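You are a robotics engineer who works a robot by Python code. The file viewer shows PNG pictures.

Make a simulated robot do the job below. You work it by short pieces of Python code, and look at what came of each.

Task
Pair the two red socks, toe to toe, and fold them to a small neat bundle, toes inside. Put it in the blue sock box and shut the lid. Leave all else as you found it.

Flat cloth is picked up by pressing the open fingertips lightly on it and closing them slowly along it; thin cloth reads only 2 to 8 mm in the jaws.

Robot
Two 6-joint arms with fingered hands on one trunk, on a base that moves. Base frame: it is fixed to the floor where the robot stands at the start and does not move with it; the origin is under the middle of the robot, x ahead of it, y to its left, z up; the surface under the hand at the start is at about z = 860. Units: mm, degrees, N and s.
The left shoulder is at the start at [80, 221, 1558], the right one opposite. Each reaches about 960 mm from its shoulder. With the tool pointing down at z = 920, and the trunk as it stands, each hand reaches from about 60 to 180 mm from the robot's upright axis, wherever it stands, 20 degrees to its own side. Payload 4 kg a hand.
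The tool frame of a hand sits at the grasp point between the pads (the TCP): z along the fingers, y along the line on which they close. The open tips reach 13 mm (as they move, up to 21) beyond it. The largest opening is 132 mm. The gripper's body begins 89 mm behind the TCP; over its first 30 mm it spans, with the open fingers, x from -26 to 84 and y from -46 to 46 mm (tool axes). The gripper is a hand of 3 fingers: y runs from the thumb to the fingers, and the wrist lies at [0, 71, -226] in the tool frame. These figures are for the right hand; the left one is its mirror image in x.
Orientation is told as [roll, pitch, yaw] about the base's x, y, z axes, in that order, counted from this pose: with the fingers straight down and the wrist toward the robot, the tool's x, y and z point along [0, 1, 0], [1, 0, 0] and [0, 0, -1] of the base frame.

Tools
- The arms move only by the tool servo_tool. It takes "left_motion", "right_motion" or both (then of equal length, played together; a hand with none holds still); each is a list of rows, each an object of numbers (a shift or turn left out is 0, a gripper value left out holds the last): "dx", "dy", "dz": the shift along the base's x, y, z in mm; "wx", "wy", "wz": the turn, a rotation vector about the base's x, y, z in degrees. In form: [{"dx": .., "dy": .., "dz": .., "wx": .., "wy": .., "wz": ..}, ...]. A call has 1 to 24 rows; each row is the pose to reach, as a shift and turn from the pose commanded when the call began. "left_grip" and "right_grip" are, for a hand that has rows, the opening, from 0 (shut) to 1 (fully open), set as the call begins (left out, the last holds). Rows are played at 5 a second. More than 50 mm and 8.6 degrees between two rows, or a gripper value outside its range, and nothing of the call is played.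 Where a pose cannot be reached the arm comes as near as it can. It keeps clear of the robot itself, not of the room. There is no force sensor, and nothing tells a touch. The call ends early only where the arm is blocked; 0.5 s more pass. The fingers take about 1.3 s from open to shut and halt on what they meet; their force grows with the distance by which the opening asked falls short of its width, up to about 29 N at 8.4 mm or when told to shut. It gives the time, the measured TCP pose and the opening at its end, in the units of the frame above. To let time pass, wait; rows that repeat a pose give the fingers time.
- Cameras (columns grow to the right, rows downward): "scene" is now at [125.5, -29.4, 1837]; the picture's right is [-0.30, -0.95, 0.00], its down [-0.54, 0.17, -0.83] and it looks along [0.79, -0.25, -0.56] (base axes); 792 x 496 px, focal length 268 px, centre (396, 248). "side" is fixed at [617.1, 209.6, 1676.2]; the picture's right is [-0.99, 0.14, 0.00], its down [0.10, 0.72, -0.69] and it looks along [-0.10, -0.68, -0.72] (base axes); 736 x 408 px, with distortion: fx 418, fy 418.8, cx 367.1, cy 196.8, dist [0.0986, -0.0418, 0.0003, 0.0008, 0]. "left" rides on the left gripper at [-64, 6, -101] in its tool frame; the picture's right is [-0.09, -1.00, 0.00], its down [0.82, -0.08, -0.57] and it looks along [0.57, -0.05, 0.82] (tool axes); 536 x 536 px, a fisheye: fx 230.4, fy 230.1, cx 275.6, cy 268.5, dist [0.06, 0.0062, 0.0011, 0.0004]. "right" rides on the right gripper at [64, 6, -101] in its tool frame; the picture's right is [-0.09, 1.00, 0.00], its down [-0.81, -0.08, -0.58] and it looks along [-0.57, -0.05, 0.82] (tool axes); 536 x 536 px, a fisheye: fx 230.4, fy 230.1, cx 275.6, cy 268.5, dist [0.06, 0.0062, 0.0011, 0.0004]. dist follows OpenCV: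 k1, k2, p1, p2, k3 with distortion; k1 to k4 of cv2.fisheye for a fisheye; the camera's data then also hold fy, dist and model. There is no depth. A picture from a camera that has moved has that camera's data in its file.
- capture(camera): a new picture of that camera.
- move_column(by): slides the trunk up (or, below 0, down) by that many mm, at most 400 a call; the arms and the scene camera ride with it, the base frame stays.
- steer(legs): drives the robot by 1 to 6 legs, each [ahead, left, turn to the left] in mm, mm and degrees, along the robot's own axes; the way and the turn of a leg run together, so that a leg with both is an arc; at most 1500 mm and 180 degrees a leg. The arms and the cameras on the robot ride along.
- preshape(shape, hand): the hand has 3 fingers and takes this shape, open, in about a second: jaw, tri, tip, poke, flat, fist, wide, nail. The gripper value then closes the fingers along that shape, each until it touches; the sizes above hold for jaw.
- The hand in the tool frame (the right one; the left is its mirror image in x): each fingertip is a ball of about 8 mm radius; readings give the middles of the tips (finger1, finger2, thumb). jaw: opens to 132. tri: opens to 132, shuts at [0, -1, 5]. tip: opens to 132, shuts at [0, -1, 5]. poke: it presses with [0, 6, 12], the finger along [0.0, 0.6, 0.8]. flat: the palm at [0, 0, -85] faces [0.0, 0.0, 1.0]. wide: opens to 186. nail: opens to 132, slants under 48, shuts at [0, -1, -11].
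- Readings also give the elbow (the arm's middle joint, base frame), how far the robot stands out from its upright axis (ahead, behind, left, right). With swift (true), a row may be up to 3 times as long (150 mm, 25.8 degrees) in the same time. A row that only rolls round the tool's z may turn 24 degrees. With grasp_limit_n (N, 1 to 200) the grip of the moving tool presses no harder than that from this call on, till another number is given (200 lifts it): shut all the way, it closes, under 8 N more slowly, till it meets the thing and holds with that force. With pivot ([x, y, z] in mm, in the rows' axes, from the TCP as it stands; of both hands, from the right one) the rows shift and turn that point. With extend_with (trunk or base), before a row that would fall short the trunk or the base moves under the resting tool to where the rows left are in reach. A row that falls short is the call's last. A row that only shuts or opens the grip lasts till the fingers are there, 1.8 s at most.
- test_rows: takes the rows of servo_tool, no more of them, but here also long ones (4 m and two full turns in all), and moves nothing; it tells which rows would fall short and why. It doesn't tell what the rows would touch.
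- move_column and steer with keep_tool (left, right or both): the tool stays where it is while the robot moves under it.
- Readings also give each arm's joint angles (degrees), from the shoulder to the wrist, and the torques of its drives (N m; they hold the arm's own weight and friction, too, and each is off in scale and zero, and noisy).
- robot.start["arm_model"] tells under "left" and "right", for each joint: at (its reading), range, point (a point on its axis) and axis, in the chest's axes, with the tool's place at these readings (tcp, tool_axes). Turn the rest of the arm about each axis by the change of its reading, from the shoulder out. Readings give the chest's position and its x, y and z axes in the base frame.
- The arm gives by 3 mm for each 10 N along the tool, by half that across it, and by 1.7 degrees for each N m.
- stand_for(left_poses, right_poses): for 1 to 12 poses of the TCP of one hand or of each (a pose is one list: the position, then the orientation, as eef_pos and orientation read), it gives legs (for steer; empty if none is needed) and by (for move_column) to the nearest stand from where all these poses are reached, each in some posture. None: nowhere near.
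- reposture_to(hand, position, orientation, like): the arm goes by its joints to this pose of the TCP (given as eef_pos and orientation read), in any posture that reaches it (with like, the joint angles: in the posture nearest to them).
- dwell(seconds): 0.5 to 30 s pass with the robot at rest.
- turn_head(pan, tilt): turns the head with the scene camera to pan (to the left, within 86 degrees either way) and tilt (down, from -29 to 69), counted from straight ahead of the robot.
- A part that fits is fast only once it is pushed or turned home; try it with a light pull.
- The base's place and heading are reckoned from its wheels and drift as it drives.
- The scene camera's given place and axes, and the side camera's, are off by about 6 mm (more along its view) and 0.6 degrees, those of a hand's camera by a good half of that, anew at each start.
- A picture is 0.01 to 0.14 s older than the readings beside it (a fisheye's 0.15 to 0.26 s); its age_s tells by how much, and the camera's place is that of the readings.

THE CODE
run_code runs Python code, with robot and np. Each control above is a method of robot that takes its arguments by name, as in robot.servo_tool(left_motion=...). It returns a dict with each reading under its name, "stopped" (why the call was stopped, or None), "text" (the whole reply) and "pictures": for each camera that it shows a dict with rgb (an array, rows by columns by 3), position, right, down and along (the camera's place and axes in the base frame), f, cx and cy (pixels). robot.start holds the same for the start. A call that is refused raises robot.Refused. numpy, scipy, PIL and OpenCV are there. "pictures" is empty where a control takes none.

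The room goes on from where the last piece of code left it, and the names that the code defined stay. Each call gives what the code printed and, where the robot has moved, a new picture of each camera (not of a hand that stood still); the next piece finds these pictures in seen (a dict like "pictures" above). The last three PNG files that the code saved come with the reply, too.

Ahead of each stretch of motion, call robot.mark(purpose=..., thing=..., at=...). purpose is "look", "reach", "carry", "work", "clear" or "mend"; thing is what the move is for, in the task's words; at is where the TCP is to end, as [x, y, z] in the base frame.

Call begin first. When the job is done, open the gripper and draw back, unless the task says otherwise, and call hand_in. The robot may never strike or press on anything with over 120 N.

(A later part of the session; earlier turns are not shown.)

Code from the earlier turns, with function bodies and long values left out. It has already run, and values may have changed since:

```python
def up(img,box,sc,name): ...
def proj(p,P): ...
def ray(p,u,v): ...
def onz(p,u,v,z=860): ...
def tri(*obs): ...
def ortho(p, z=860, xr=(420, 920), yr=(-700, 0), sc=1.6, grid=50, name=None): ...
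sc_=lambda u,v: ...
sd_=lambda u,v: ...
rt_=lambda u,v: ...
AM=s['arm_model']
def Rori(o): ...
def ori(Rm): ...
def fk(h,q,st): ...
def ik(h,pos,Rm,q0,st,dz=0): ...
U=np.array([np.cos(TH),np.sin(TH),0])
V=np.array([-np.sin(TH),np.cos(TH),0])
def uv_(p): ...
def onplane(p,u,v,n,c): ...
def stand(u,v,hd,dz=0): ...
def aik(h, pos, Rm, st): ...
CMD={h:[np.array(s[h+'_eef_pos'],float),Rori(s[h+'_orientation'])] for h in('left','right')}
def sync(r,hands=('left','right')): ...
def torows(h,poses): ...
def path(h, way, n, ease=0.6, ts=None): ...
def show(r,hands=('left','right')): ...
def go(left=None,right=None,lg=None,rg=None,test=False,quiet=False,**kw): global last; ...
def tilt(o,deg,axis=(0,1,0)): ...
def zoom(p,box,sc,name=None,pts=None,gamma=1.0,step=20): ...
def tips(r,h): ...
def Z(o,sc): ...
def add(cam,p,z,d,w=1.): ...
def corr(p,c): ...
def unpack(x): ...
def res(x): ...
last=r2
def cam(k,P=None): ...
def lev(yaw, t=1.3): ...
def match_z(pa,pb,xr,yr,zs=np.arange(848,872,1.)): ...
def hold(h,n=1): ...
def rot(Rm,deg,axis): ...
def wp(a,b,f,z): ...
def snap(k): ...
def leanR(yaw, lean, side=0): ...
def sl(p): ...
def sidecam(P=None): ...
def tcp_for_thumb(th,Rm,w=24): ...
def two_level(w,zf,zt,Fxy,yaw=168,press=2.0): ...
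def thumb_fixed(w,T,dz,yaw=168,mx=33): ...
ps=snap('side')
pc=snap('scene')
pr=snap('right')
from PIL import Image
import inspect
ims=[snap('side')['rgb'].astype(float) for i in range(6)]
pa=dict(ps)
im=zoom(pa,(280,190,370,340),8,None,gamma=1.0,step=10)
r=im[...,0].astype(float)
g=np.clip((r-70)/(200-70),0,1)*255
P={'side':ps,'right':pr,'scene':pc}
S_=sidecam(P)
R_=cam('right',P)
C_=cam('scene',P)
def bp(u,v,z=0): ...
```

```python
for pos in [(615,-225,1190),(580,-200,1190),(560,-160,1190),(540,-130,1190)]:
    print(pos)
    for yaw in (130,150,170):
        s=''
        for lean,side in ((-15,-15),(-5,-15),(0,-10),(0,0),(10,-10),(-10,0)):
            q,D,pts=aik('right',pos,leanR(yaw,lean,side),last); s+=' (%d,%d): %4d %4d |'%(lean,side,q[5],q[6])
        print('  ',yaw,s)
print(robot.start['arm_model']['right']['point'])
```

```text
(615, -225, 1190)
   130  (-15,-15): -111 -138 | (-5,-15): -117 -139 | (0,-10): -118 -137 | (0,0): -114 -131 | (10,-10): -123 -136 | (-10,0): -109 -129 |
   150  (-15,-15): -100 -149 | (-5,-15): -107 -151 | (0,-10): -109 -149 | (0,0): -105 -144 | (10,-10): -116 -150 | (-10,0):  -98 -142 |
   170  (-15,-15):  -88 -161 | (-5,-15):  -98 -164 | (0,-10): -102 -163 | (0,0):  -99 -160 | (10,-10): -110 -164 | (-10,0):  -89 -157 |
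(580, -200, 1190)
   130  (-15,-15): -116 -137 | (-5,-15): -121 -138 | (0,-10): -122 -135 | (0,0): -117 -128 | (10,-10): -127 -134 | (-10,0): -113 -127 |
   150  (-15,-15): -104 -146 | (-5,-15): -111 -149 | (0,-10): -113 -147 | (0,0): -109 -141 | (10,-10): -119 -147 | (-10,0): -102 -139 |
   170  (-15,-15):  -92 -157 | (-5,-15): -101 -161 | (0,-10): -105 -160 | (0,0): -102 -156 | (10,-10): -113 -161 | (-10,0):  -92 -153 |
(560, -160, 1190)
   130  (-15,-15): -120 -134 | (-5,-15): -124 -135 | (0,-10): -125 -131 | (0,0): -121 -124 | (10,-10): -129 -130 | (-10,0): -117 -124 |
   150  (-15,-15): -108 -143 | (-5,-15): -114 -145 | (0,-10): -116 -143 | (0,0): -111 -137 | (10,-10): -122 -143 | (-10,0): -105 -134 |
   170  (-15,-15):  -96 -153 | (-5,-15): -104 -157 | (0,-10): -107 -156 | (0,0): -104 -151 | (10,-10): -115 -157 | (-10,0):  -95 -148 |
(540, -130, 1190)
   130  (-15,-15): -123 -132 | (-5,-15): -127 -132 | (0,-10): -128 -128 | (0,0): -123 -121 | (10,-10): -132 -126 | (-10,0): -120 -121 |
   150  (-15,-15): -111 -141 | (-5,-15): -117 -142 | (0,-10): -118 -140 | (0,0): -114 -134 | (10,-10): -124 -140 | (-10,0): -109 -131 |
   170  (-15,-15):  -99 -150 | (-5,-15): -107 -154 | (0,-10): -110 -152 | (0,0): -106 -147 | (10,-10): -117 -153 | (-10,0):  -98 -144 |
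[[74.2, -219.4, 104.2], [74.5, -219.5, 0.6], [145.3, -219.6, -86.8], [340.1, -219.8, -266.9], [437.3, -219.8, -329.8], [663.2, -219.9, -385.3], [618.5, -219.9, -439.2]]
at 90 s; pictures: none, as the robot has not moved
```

```python
robot.mark(purpose='mend',thing='red socks, to lay them flat again',at=[703,-378,900])
w=path('right',[((542,-152,1212),leanR(165,-2,-12))],9,ease=0.9)
for p_,R_m in w[::2]:
    print(aik('right',p_,R_m,last)[0].round())
r=go(right=w,test=True)
if 'short' not in r['text'] or 'none' in r['text'].lower():
    go(right=w)
ps=snap('side'); pc=snap('scene'); pr=snap('right')
zoom(ps,(280,150,460,400),4,'s.png')
zoom(pc,(280,340,480,496),5,'c.png')
Image.fromarray(pr['rgb']).resize((1072,1072),Image.LANCZOS).save('r.png')
```

```text
[ -38.    4.    0.  123.  -61.  -94. -146.]
[ -39.    6.    0.  125.  -57.  -98. -150.]
[ -40.    8.    0.  127.  -52. -105. -153.]
[ -41.    9.    0.  128.  -47. -111. -155.]
[ -42.   10.    0.  128.  -45. -113. -155.]
every row is in reach
right fingertips at the last pose, as now bent (base frame): [[535.0, -165.0, 1207.0], [540.0, -142.0, 1203.0], [554.0, -157.0, 1207.0]]
t 92.7 stopped None
right [ 543.1 -152.2 1210.4] [ 11.8   1.8 165.3] w 0.0 | cmd [ 542. -152. 1212.] [ 12.    2.  165.4]
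   tips [[11.0, 4.4, 5.8], [-12.0, 4.2, 5.2], [-0.2, -12.7, 3.4]] q [-42.3, 10.1, 0.0, 128.9, -44.8, -113.5, -154.8] tq [1.45, 9.78, -1.18, 5.79, -0.26, 0.23, 0.07]
at 94 s; pictures: scene, right, side, s.png, c.png, r.png
```

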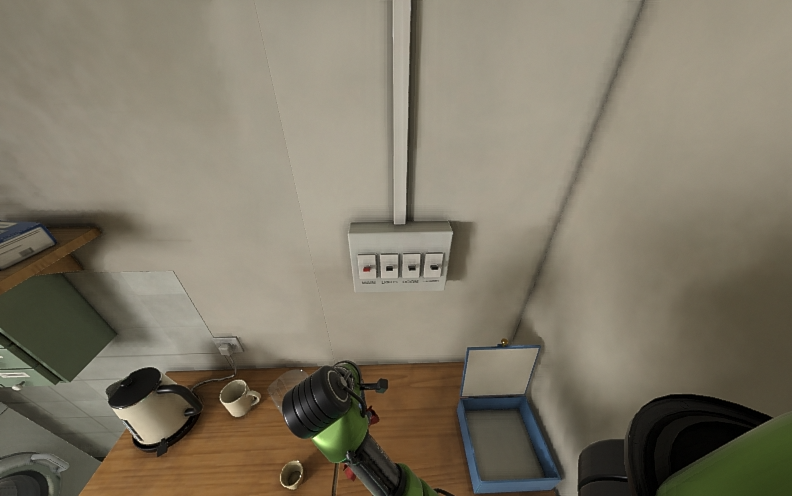

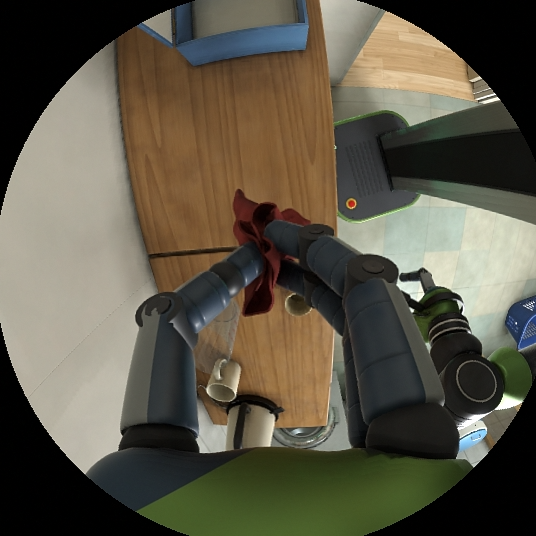

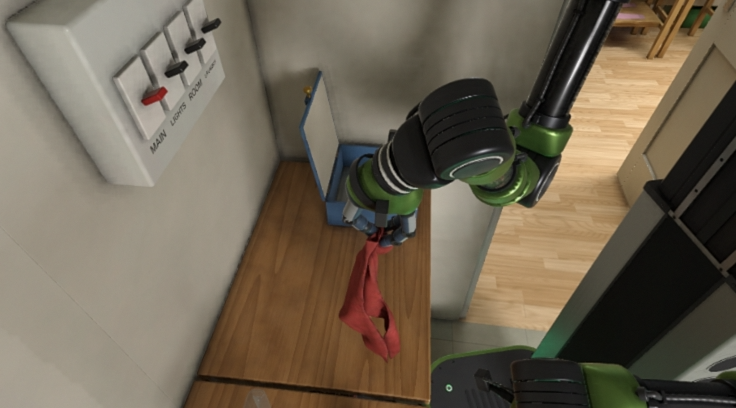

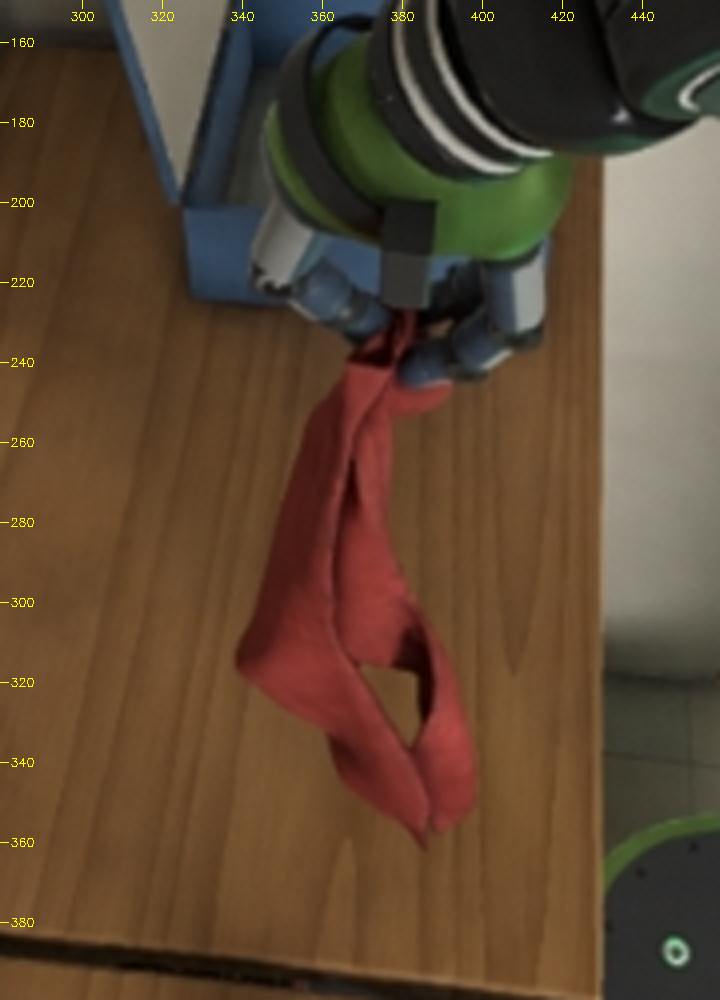

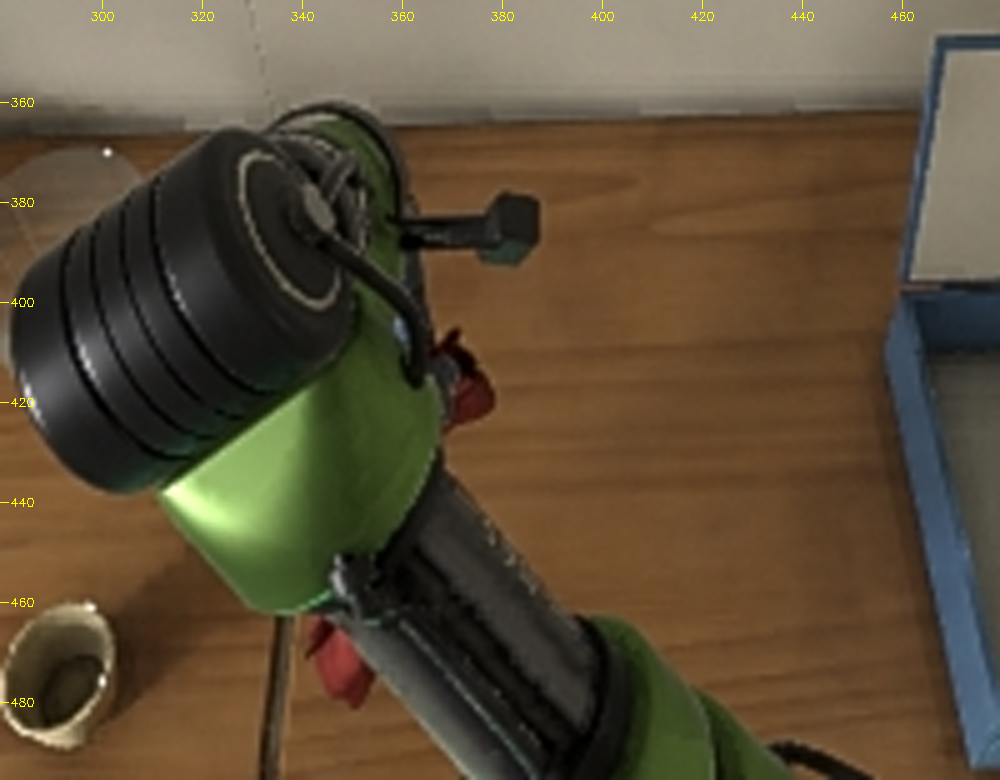

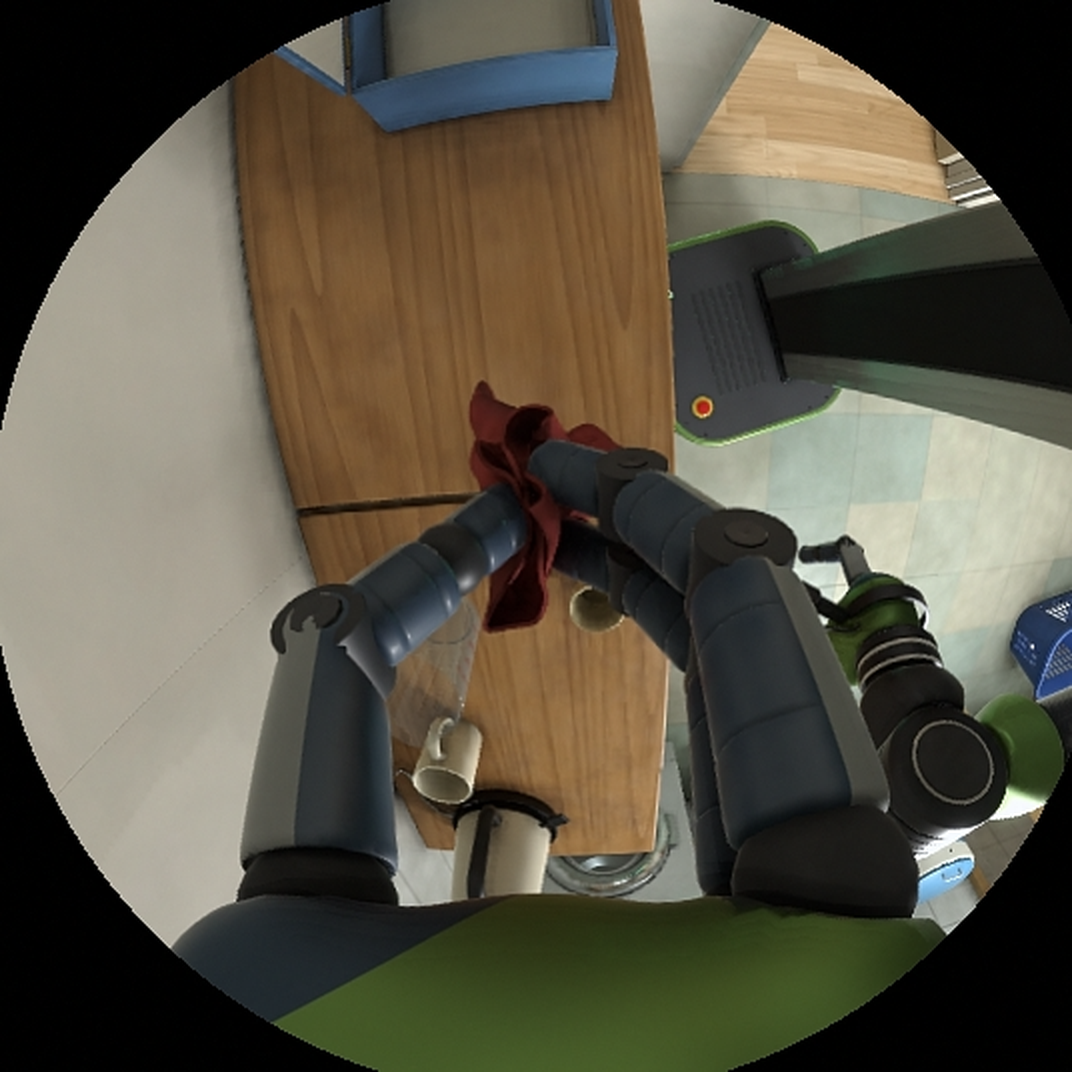

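```python
P={'side':ps,'right':pr,'scene':pc}
S_=sidecam(P); R_=cam('right',P); C_=cam('scene',P)
print('heelA',tri((R_,242,190.5),(S_,338.3,316)))
for a in [(351,481),(341,470.5),(354,476)]:
    for b in [(386,361.5),(388,357.5),(397.5,350),(365,345)]:
        print(a,b,tri((C_,*a),(S_,*b)))
print(tri((R_,292,212),(S_,386,318)),tri((R_,292,212),(S_,372,316)),tri((C_,378,419),(S_,372,316)),tri((C_,370,406),(S_,338.3,316)))
ims=[snap('side')['rgb'].astype(float) for i in range(6)]
pa=dict(ps); pa['rgb']=np.mean(ims,0).astype(np.uint8)
im=zoom(pa,(325,220,415,370),8,None,gamma=1.0,step=10)
r=im[...,0].astype(float); g=np.clip((r-50)/(200-50),0,1)*255
Image.fromarray(np.hstack([im,np.dstack([g]*3).astype(np.uint8)])).save('s.png')
zoom(pr,(210,170,340,330),7,'r.png',gamma=0.55)
```

```text
heelA (array([ 611.1, -195.6,  897. ]), [3.7, 3.7])
(351, 481) (386, 361.5) (array([529.5, -99.3, 876.2]), [5.5, 5.5])
(351, 481) (388, 357.5) (array([ 525.7, -100.1,  890.4]), [5.9, 5.9])
(351, 481) (397.5, 350) (array([512.7, -99.2, 925.4]), [2.2, 2.2])
(351, 481) (365, 345) (array([ 545.9, -113.1,  893.2]), [29.9, 29.9])
(341, 470.5) (386, 361.5) (array([538.6, -77.3, 937.9]), [1.7, 1.7])
(341, 470.5) (388, 357.5) (array([535. , -78.4, 950.1]), [2.1, 2.1])
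(341, 470.5) (397.5, 350) (array([522.6, -78.3, 980.8]), [1.2, 1.2])
(341, 470.5) (365, 345) (array([554.1, -90.8, 950.3]), [24.3, 24.3])
(354, 476) (386, 361.5) (array([ 533.8, -105. ,  873.5]), [0.8, 0.8])
(354, 476) (388, 357.5) (array([ 529.9, -105.7,  887.7]), [0.4, 0.4])
(354, 476) (397.5, 350) (array([ 516.7, -104.6,  923.6]), [3.9, 3.9])
(354, 476) (365, 345) (array([ 550.7, -119.6,  886.6]), [23.7, 23.7])
(array([ 531.7, -138.6,  977.5]), [1.4, 1.4]) (array([ 543.9, -141.5,  981.5]), [11.2, 11.2]) (array([ 578.8, -169.9,  995. ]), [38.0, 38.0]) (array([ 630.7, -167.3,  991.9]), [24.2, 24.2])
at 95 s; pictures: s.png, r.png
```

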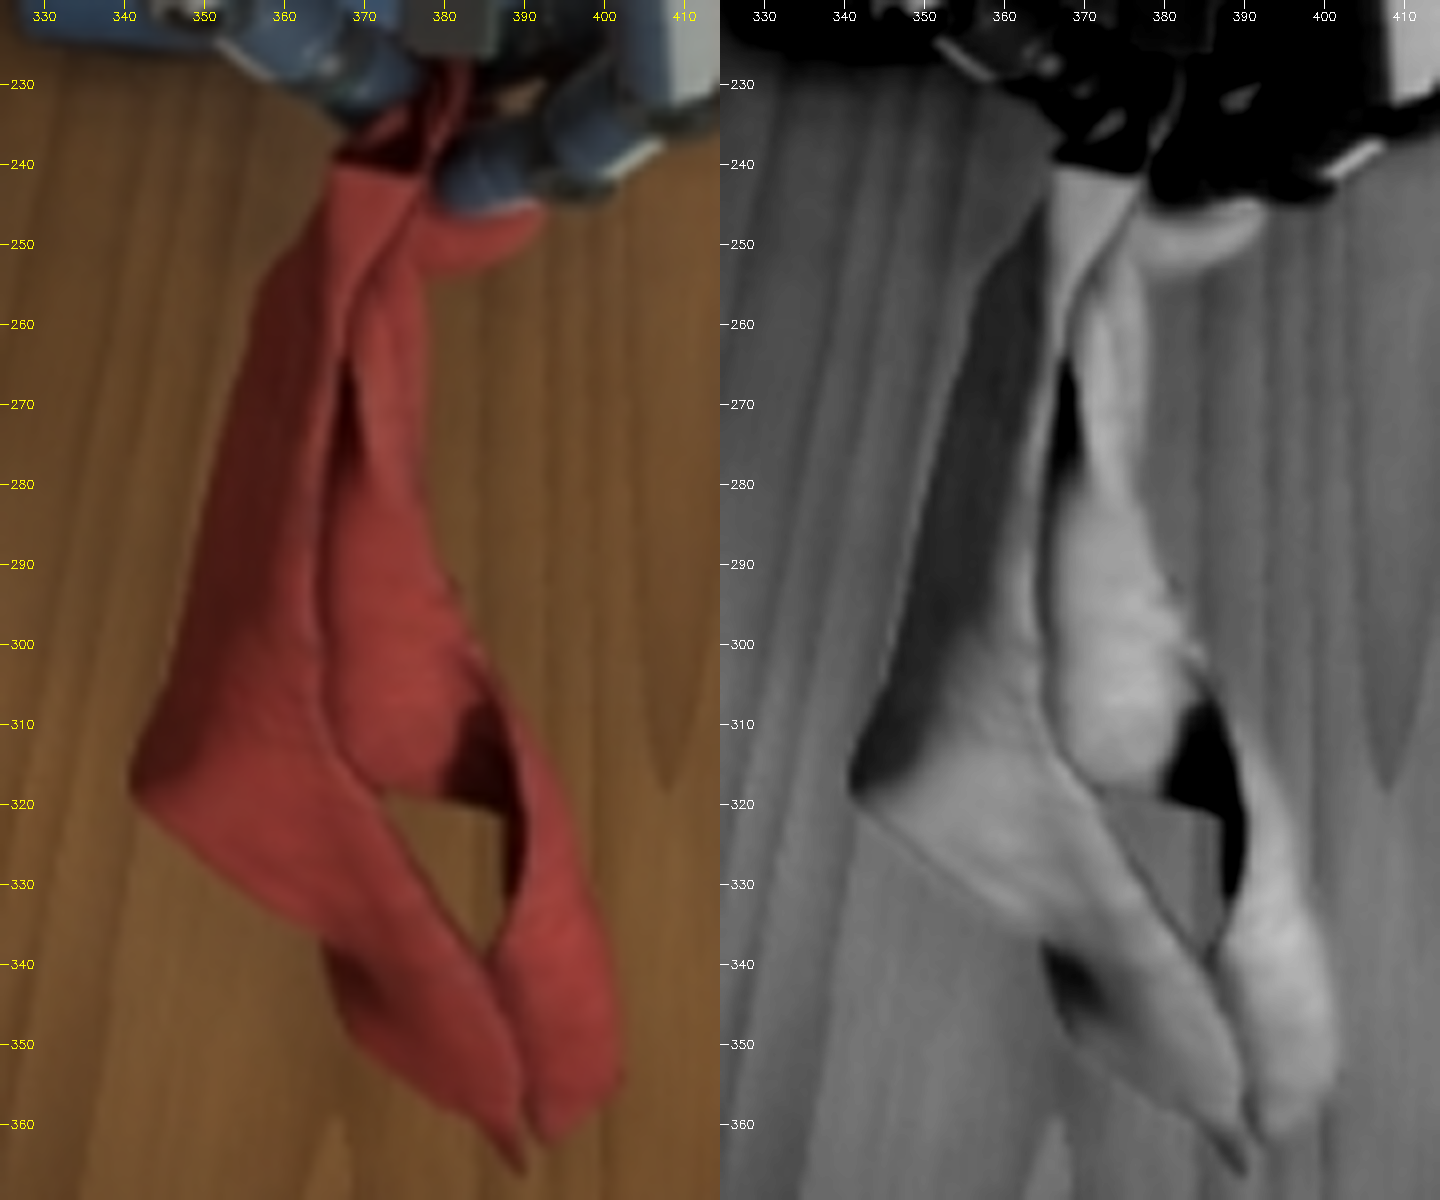

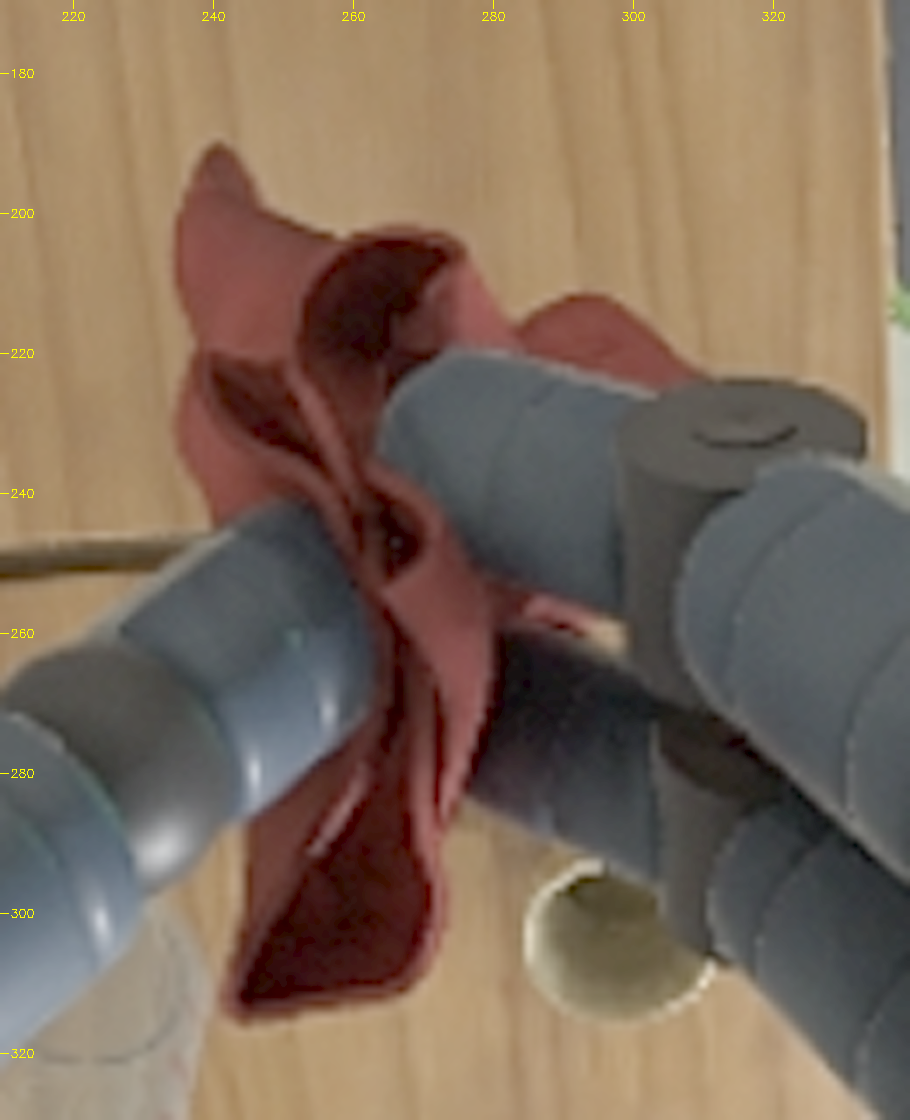

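```python
ps=snap('side'); pc=snap('scene'); pr=snap('right'); ps2=snap('side')
print(np.abs(ps['rgb'][220:370,325:415].astype(float)-ps2['rgb'][220:370,325:415]).mean(), np.abs(ps['rgb'][220:370,325:415].astype(float)-pa['rgb'][220:370,325:415]).mean())
P={'side':ps,'right':pr,'scene':pc}
S_=sidecam(P); R_=cam('right',P); C_=cam('scene',P)
line=[onz(S_,341,318,z) for z in range(880,1100,20)]
print(np.round(line))
zoom(R_,(190,150,340,330),6,'r.png',gamma=0.55,pts=line)
zoom(S_,(325,220,415,380),6,'s.png',step=10,pts=[(543,-152,z) for z in range(860,1220,50)])
zoom(C_,(320,390,400,496),8,'c.png',pts=line,gamma=0.7,step=10)
```

```text
0.8046913580246914 0.7088395061728395
[[ 609. -201.  880.]
 [ 610. -191.  900.]
 [ 610. -180.  920.]
 [ 610. -170.  940.]
 [ 610. -159.  960.]
 [ 610. -149.  980.]
 [ 610. -138. 1000.]
 [ 611. -128. 1020.]
 [ 611. -117. 1040.]
 [ 611. -107. 1060.]
 [ 611.  -96. 1080.]]
at 95 s; pictures: r.png, s.png, c.png
```

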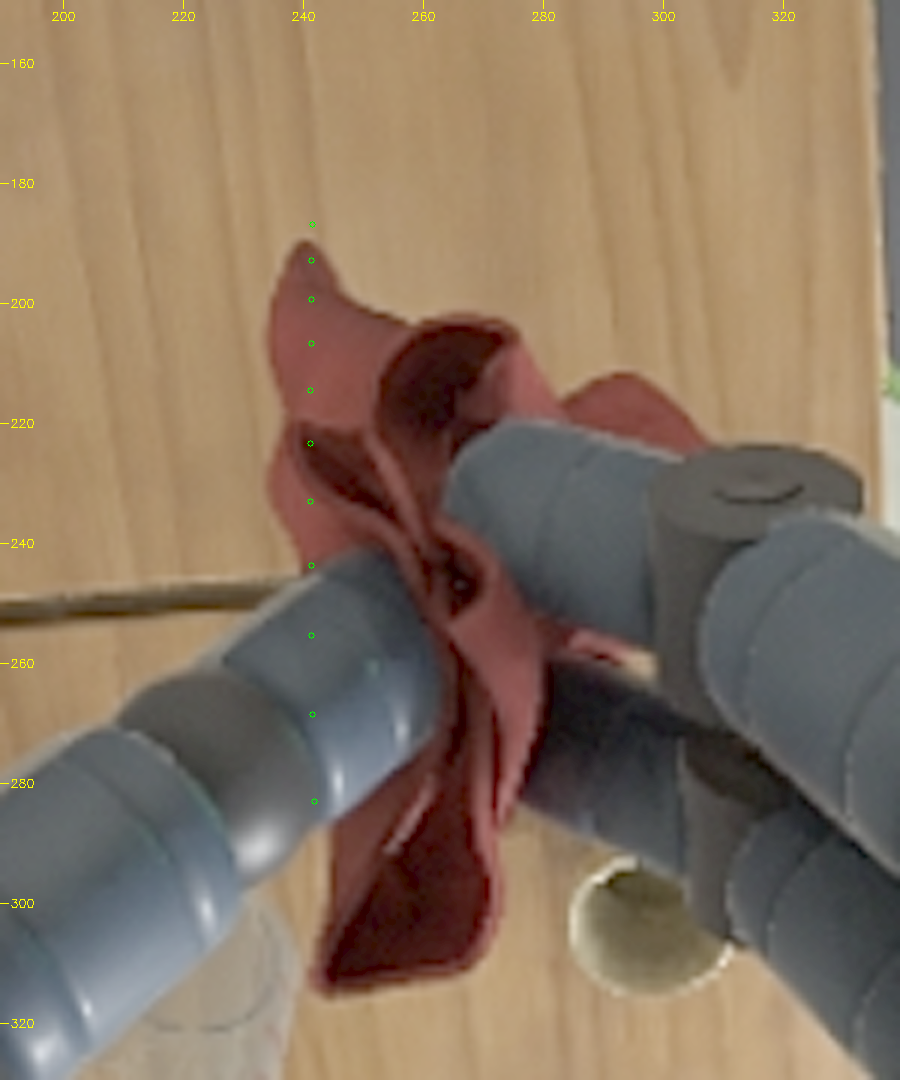

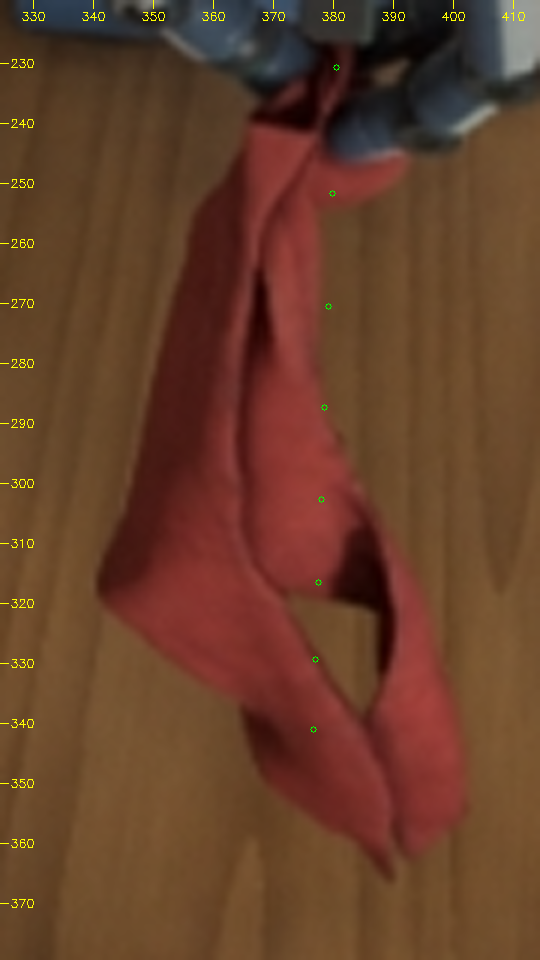

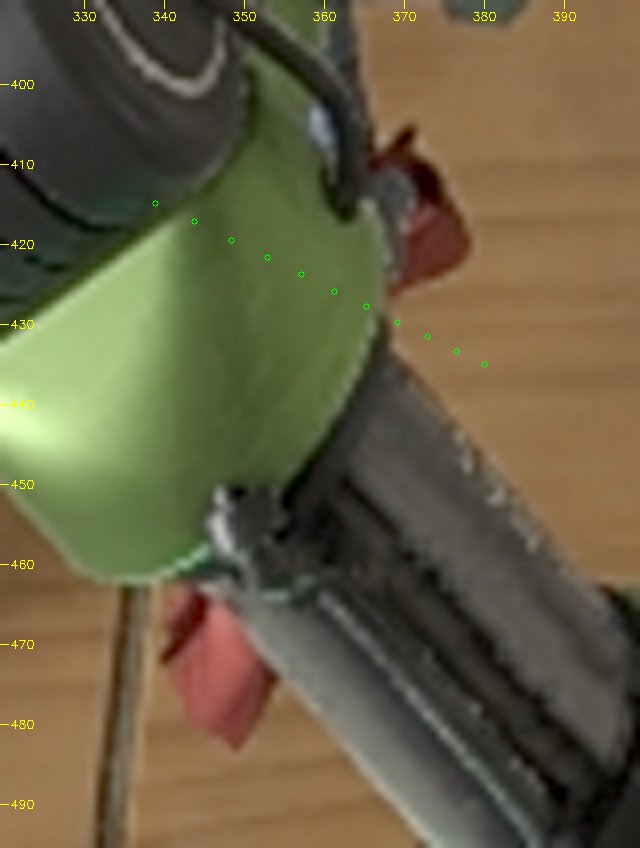

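```python
print(tri((C_,348.5,483),(S_,392,362)),tri((C_,340,472),(S_,389.5,366)),tri((C_,348.5,483),(S_,389.5,366)),tri((C_,348.5,483),(S_,402,354)))
print(tri((R_,234,230),(S_,341,318)))
for pos in [(555,-150,1195),(570,-150,1170),(600,-170,1120)]:
    print(pos)
    for yaw in (80,100,115,130,145):
        s=''
        for lean,side in ((35,0),(20,0),(0,0),(-20,0),(35,10),(20,10),(0,10),(-20,10)):
            q,D,pts=aik('right',pos,leanR(yaw,lean,side),last); s+=' (%d,%d): %4d |'%(lean,side,q[5])
        print('  ',yaw,s)
```

```text
(array([521.4, -91.6, 892. ]), [3.9, 3.9]) (array([535.4, -72.3, 934. ]), [0.9, 0.9]) (array([525.7, -90.9, 877.1]), [4.0, 4.0]) (array([508. , -91. , 928.9]), [0.2, 0.2])
(array([ 615. , -143.2,  995.6]), [5.3, 5.3])
(555, -150, 1195)
   80  (35,0): -139 | (20,0): -146 | (0,0): -148 | (-20,0): -146 | (35,10): -131 | (20,10): -139 | (0,10): -144 | (-20,10): -144 |
   100  (35,0): -136 | (20,0): -139 | (0,0): -137 | (-20,0): -134 | (35,10): -128 | (20,10): -131 | (0,10): -132 | (-20,10): -131 |
   115  (35,0): -134 | (20,0): -134 | (0,0): -130 | (-20,0): -124 | (35,10): -126 | (20,10): -126 | (0,10): -124 | (-20,10): -121 |
   130  (35,0): -132 | (20,0): -129 | (0,0): -122 | (-20,0): -115 | (35,10): -124 | (20,10): -122 | (0,10): -116 | (-20,10): -111 |
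   145  (35,0): -130 | (20,0): -125 | (0,0): -115 | (-20,0): -105 | (35,10): -123 | (20,10): -118 | (0,10): -109 | (-20,10): -100 |
(570, -150, 1170)
   80  (35,0): -134 | (20,0): -141 | (0,0): -145 | (-20,0): -145 | (35,10): -126 | (20,10): -134 | (0,10): -140 | (-20,10): -142 |
   100  (35,0): -131 | (20,0): -134 | (0,0): -134 | (-20,0): -132 | (35,10): -122 | (20,10): -126 | (0,10): -129 | (-20,10): -129 |
   115  (35,0): -129 | (20,0): -129 | (0,0): -126 | (-20,0): -122 | (35,10): -120 | (20,10): -121 | (0,10): -120 | (-20,10): -119 |
   130  (35,0): -127 | (20,0): -124 | (0,0): -118 | (-20,0): -112 | (35,10): -119 | (20,10): -117 | (0,10): -112 | (-20,10): -108 |
   145  (35,0): -125 | (20,0): -120 | (0,0): -111 | (-20,0): -101 | (35,10): -118 | (20,10): -113 | (0,10): -104 | (-20,10):  -96 |
(600, -170, 1120)
   80  (35,0): -124 | (20,0): -131 | (0,0): -137 | (-20,0): -139 | (35,10): -116 | (20,10): -124 | (0,10): -132 | (-20,10): -137 |
   100  (35,0): -122 | (20,0): -124 | (0,0): -126 | (-20,0): -126 | (35,10): -113 | (20,10): -116 | (0,10): -120 | (-20,10): -123 |
   115  (35,0): -119 | (20,0): -119 | (0,0): -117 | (-20,0): -115 | (35,10): -111 | (20,10): -111 | (0,10): -111 | (-20,10): -112 |
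   130  (35,0): -117 | (20,0): -114 | (0,0): -109 | (-20,0): -104 | (35,10): -110 | (20,10): -107 | (0,10): -102 | (-20,10): -100 |
   145  (35,0): -115 | (20,0): -110 | (0,0): -101 | (-20,0):  -92 | (35,10): -109 | (20,10): -103 | (0,10):  -94 | (-20,10):  -87 |
at 95 s; pictures: none, as the robot has not moved
```

```python
w=path('right',[((568,-150,1180),leanR(143,-6,0)),((632,-166,1105),leanR(130,0,3)),((668,-205,1050),leanR(132,5,0))],11,ease=0.5,ts=[0,0.36,0.72,1])
print([round(aik('right',p_,R_m,last)[0][5]) for p_,R_m in w])
r=go(right=w,test=True)
if 'every row is in reach' in r['text']:
    go(right=w)
ps=snap('side'); pc=snap('scene'); pr=snap('right')
zoom(ps,(240,200,420,400),5,'s.png')
zoom(pc,(300,340,480,496),5,'c.png')
zoom(pr,(150,130,420,380),4,'r.png',gamma=0.7)
```

```text
[-113, -113, -112, -111, -110, -108, -105, -102, -99, -97, -95]
every row is in reach
right fingertips at the last pose, as now bent (base frame): [[656.0, -211.0, 1043.0], [674.0, -194.0, 1045.0], [676.0, -215.0, 1044.0]]
t 97.6 stopped None
right [ 668.2 -207.8 1047.9] [  0.1  -5.  132.1] w 0.0 | cmd [ 668. -205. 1050.] [  0.  -5. 132.]
   tips [[11.0, 4.4, 5.8], [-12.0, 4.2, 5.2], [-0.5, -11.3, 3.7]] q [-20.5, 11.5, 0.0, 98.4, -32.5, -94.9, -118.3] tq [0.92, 11.47, -1.38, 7.97, -0.31, 0.2, 0.2]
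at 98 s; pictures: scene, right, side, s.png, c.png, r.png
```

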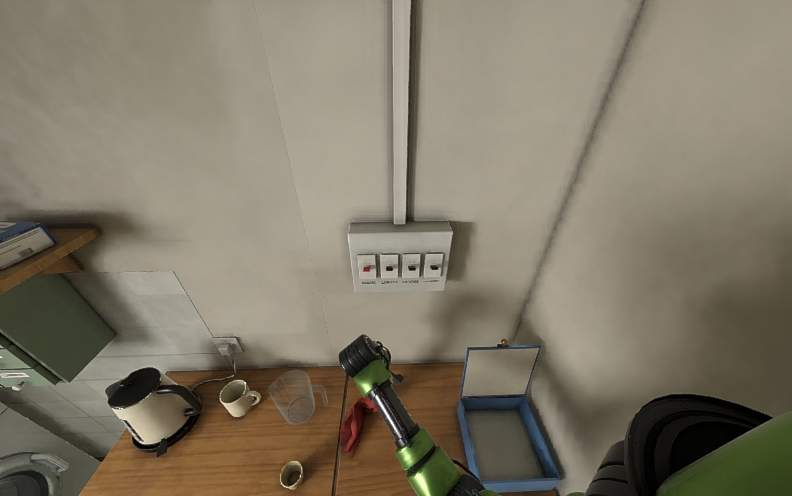

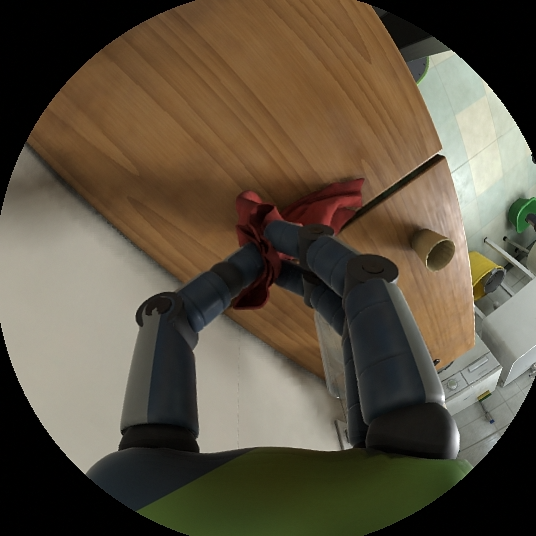

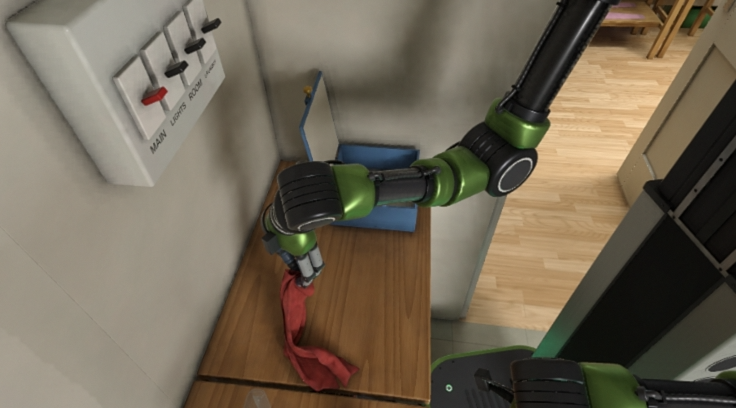

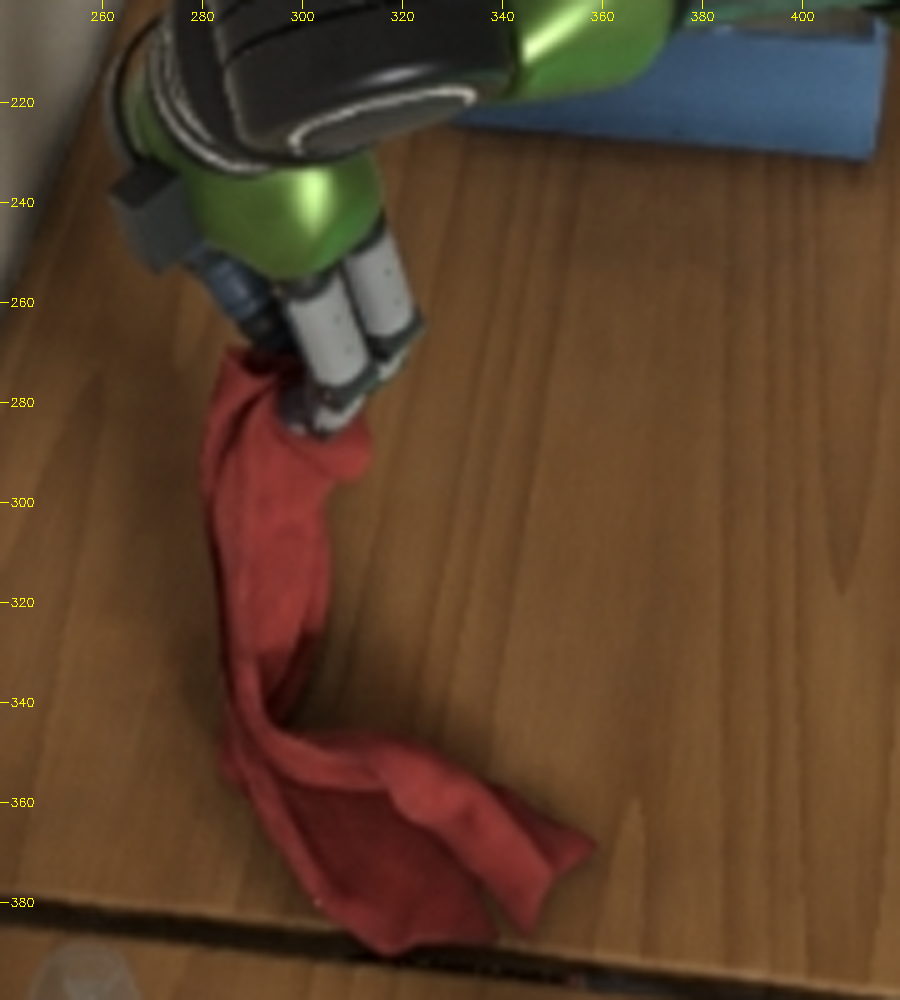

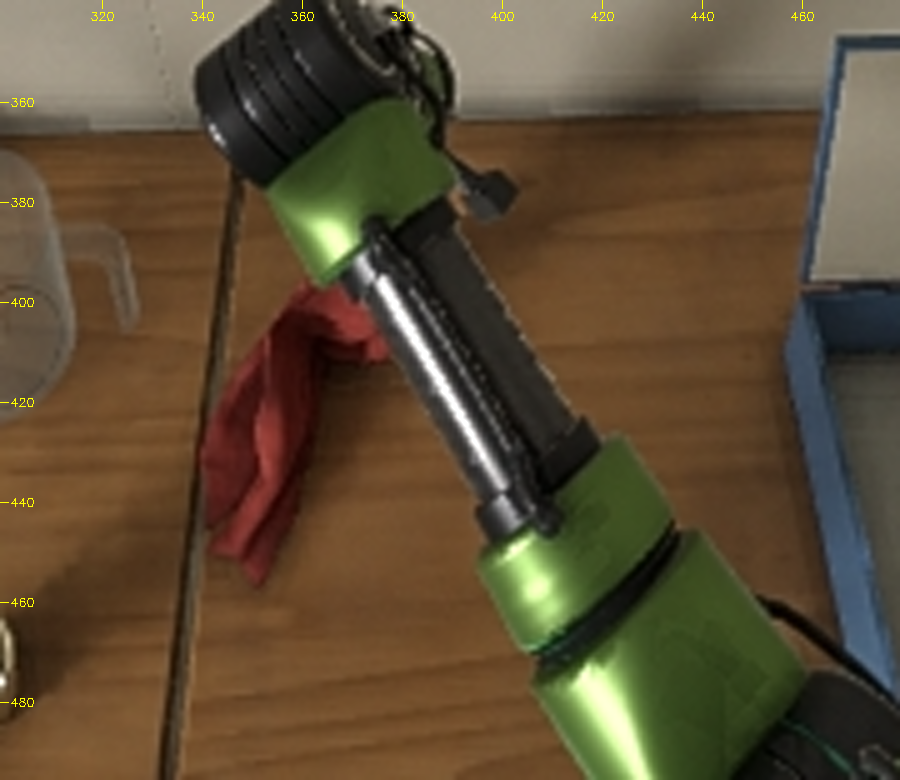

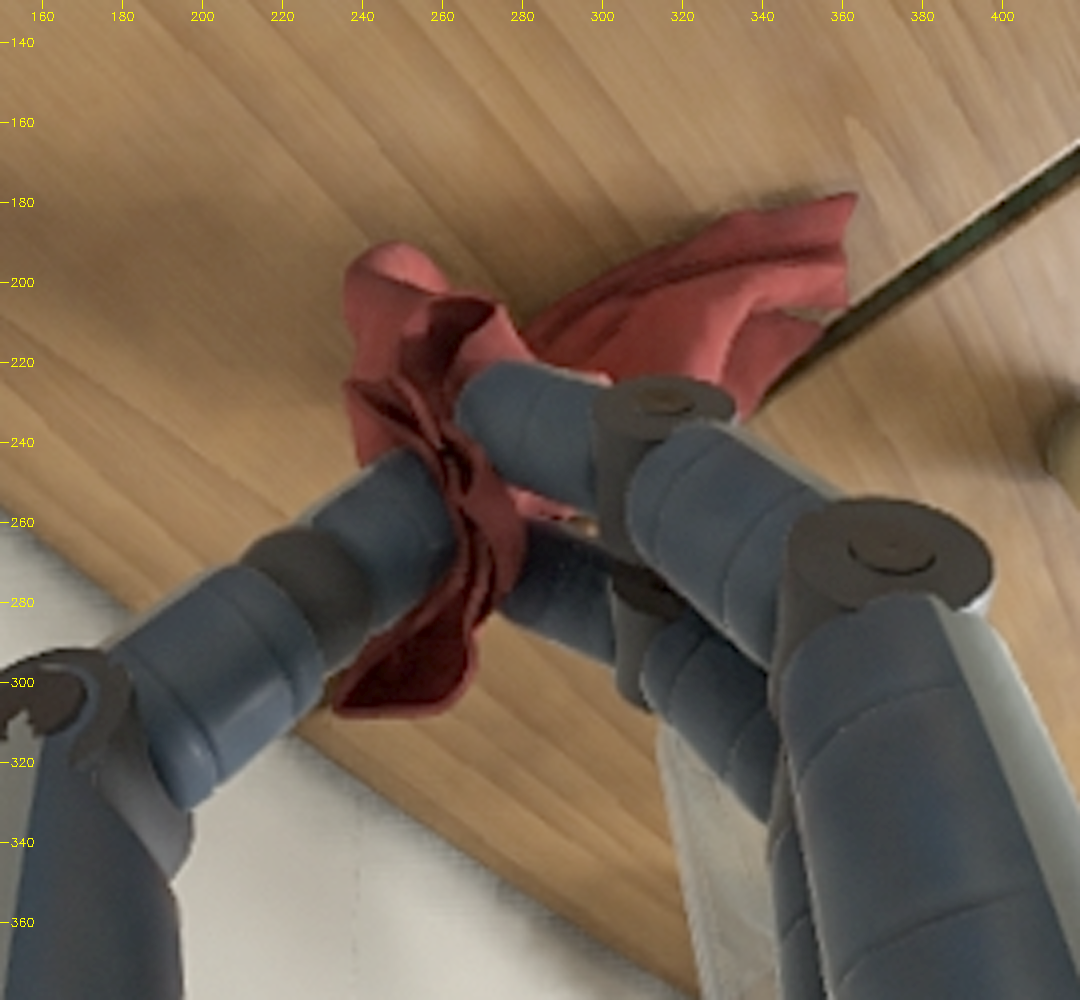

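```python
ps=snap('side'); pc=snap('scene'); pr=snap('right')
P={'side':ps,'right':pr,'scene':pc}
S_=sidecam(P); R_=cam('right',P); C_=cam('scene',P)
print('B toe sole',tri((R_,363.5,178),(S_,358.5,368.5),(C_,351,457)))
print('B toe top',tri((R_,361,206),(S_,346,386),(C_,341,450)))
print('A toe',tri((R_,356,210),(S_,338.5,387)))
print('A rim',tri((S_,317,390),(C_,340,432)))
print('B ridge',tri((S_,318,356),(C_,352,420)),tri((R_,330,204),(S_,322,360)))
print('B heel',tri((R_,248,191),(C_,378,411)))
im=zoom(ps,(270,260,370,400),8,None,step=10)
r=im[...,0].astype(float); g=np.clip((r-40)/(200-40),0,1)*255
Image.fromarray(np.hstack([im,np.dstack([g]*3).astype(np.uint8)])).save('s.png')
zoom(pc,(330,385,390,465),12,'c.png',step=10,gamma=0.8)
ortho(S_,z=868,xr=(480,860),yr=(-400,0),sc=2.5,name='o.png');
```

```text
B toe sole (array([ 585.5, -104.3,  861.1]), [1.2, 0.9, 0.5])
B toe top (array([613.9, -77.4, 858.2]), [0.6, 0.6, 0.3])
A toe (array([625.4, -78.1, 856.9]), [1.9, 1.9])
A rim (array([667.3, -80.8, 850.9]), [0.2, 0.2])
B ridge (array([ 662., -122.,  908.]), [4.4, 4.4]) (array([ 646.5, -123.9,  875.5]), [7.1, 7.1])
B heel (array([ 690.1, -214.3,  857.4]), [0.5, 0.5])
at 98 s; pictures: s.png, c.png, o.png
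```

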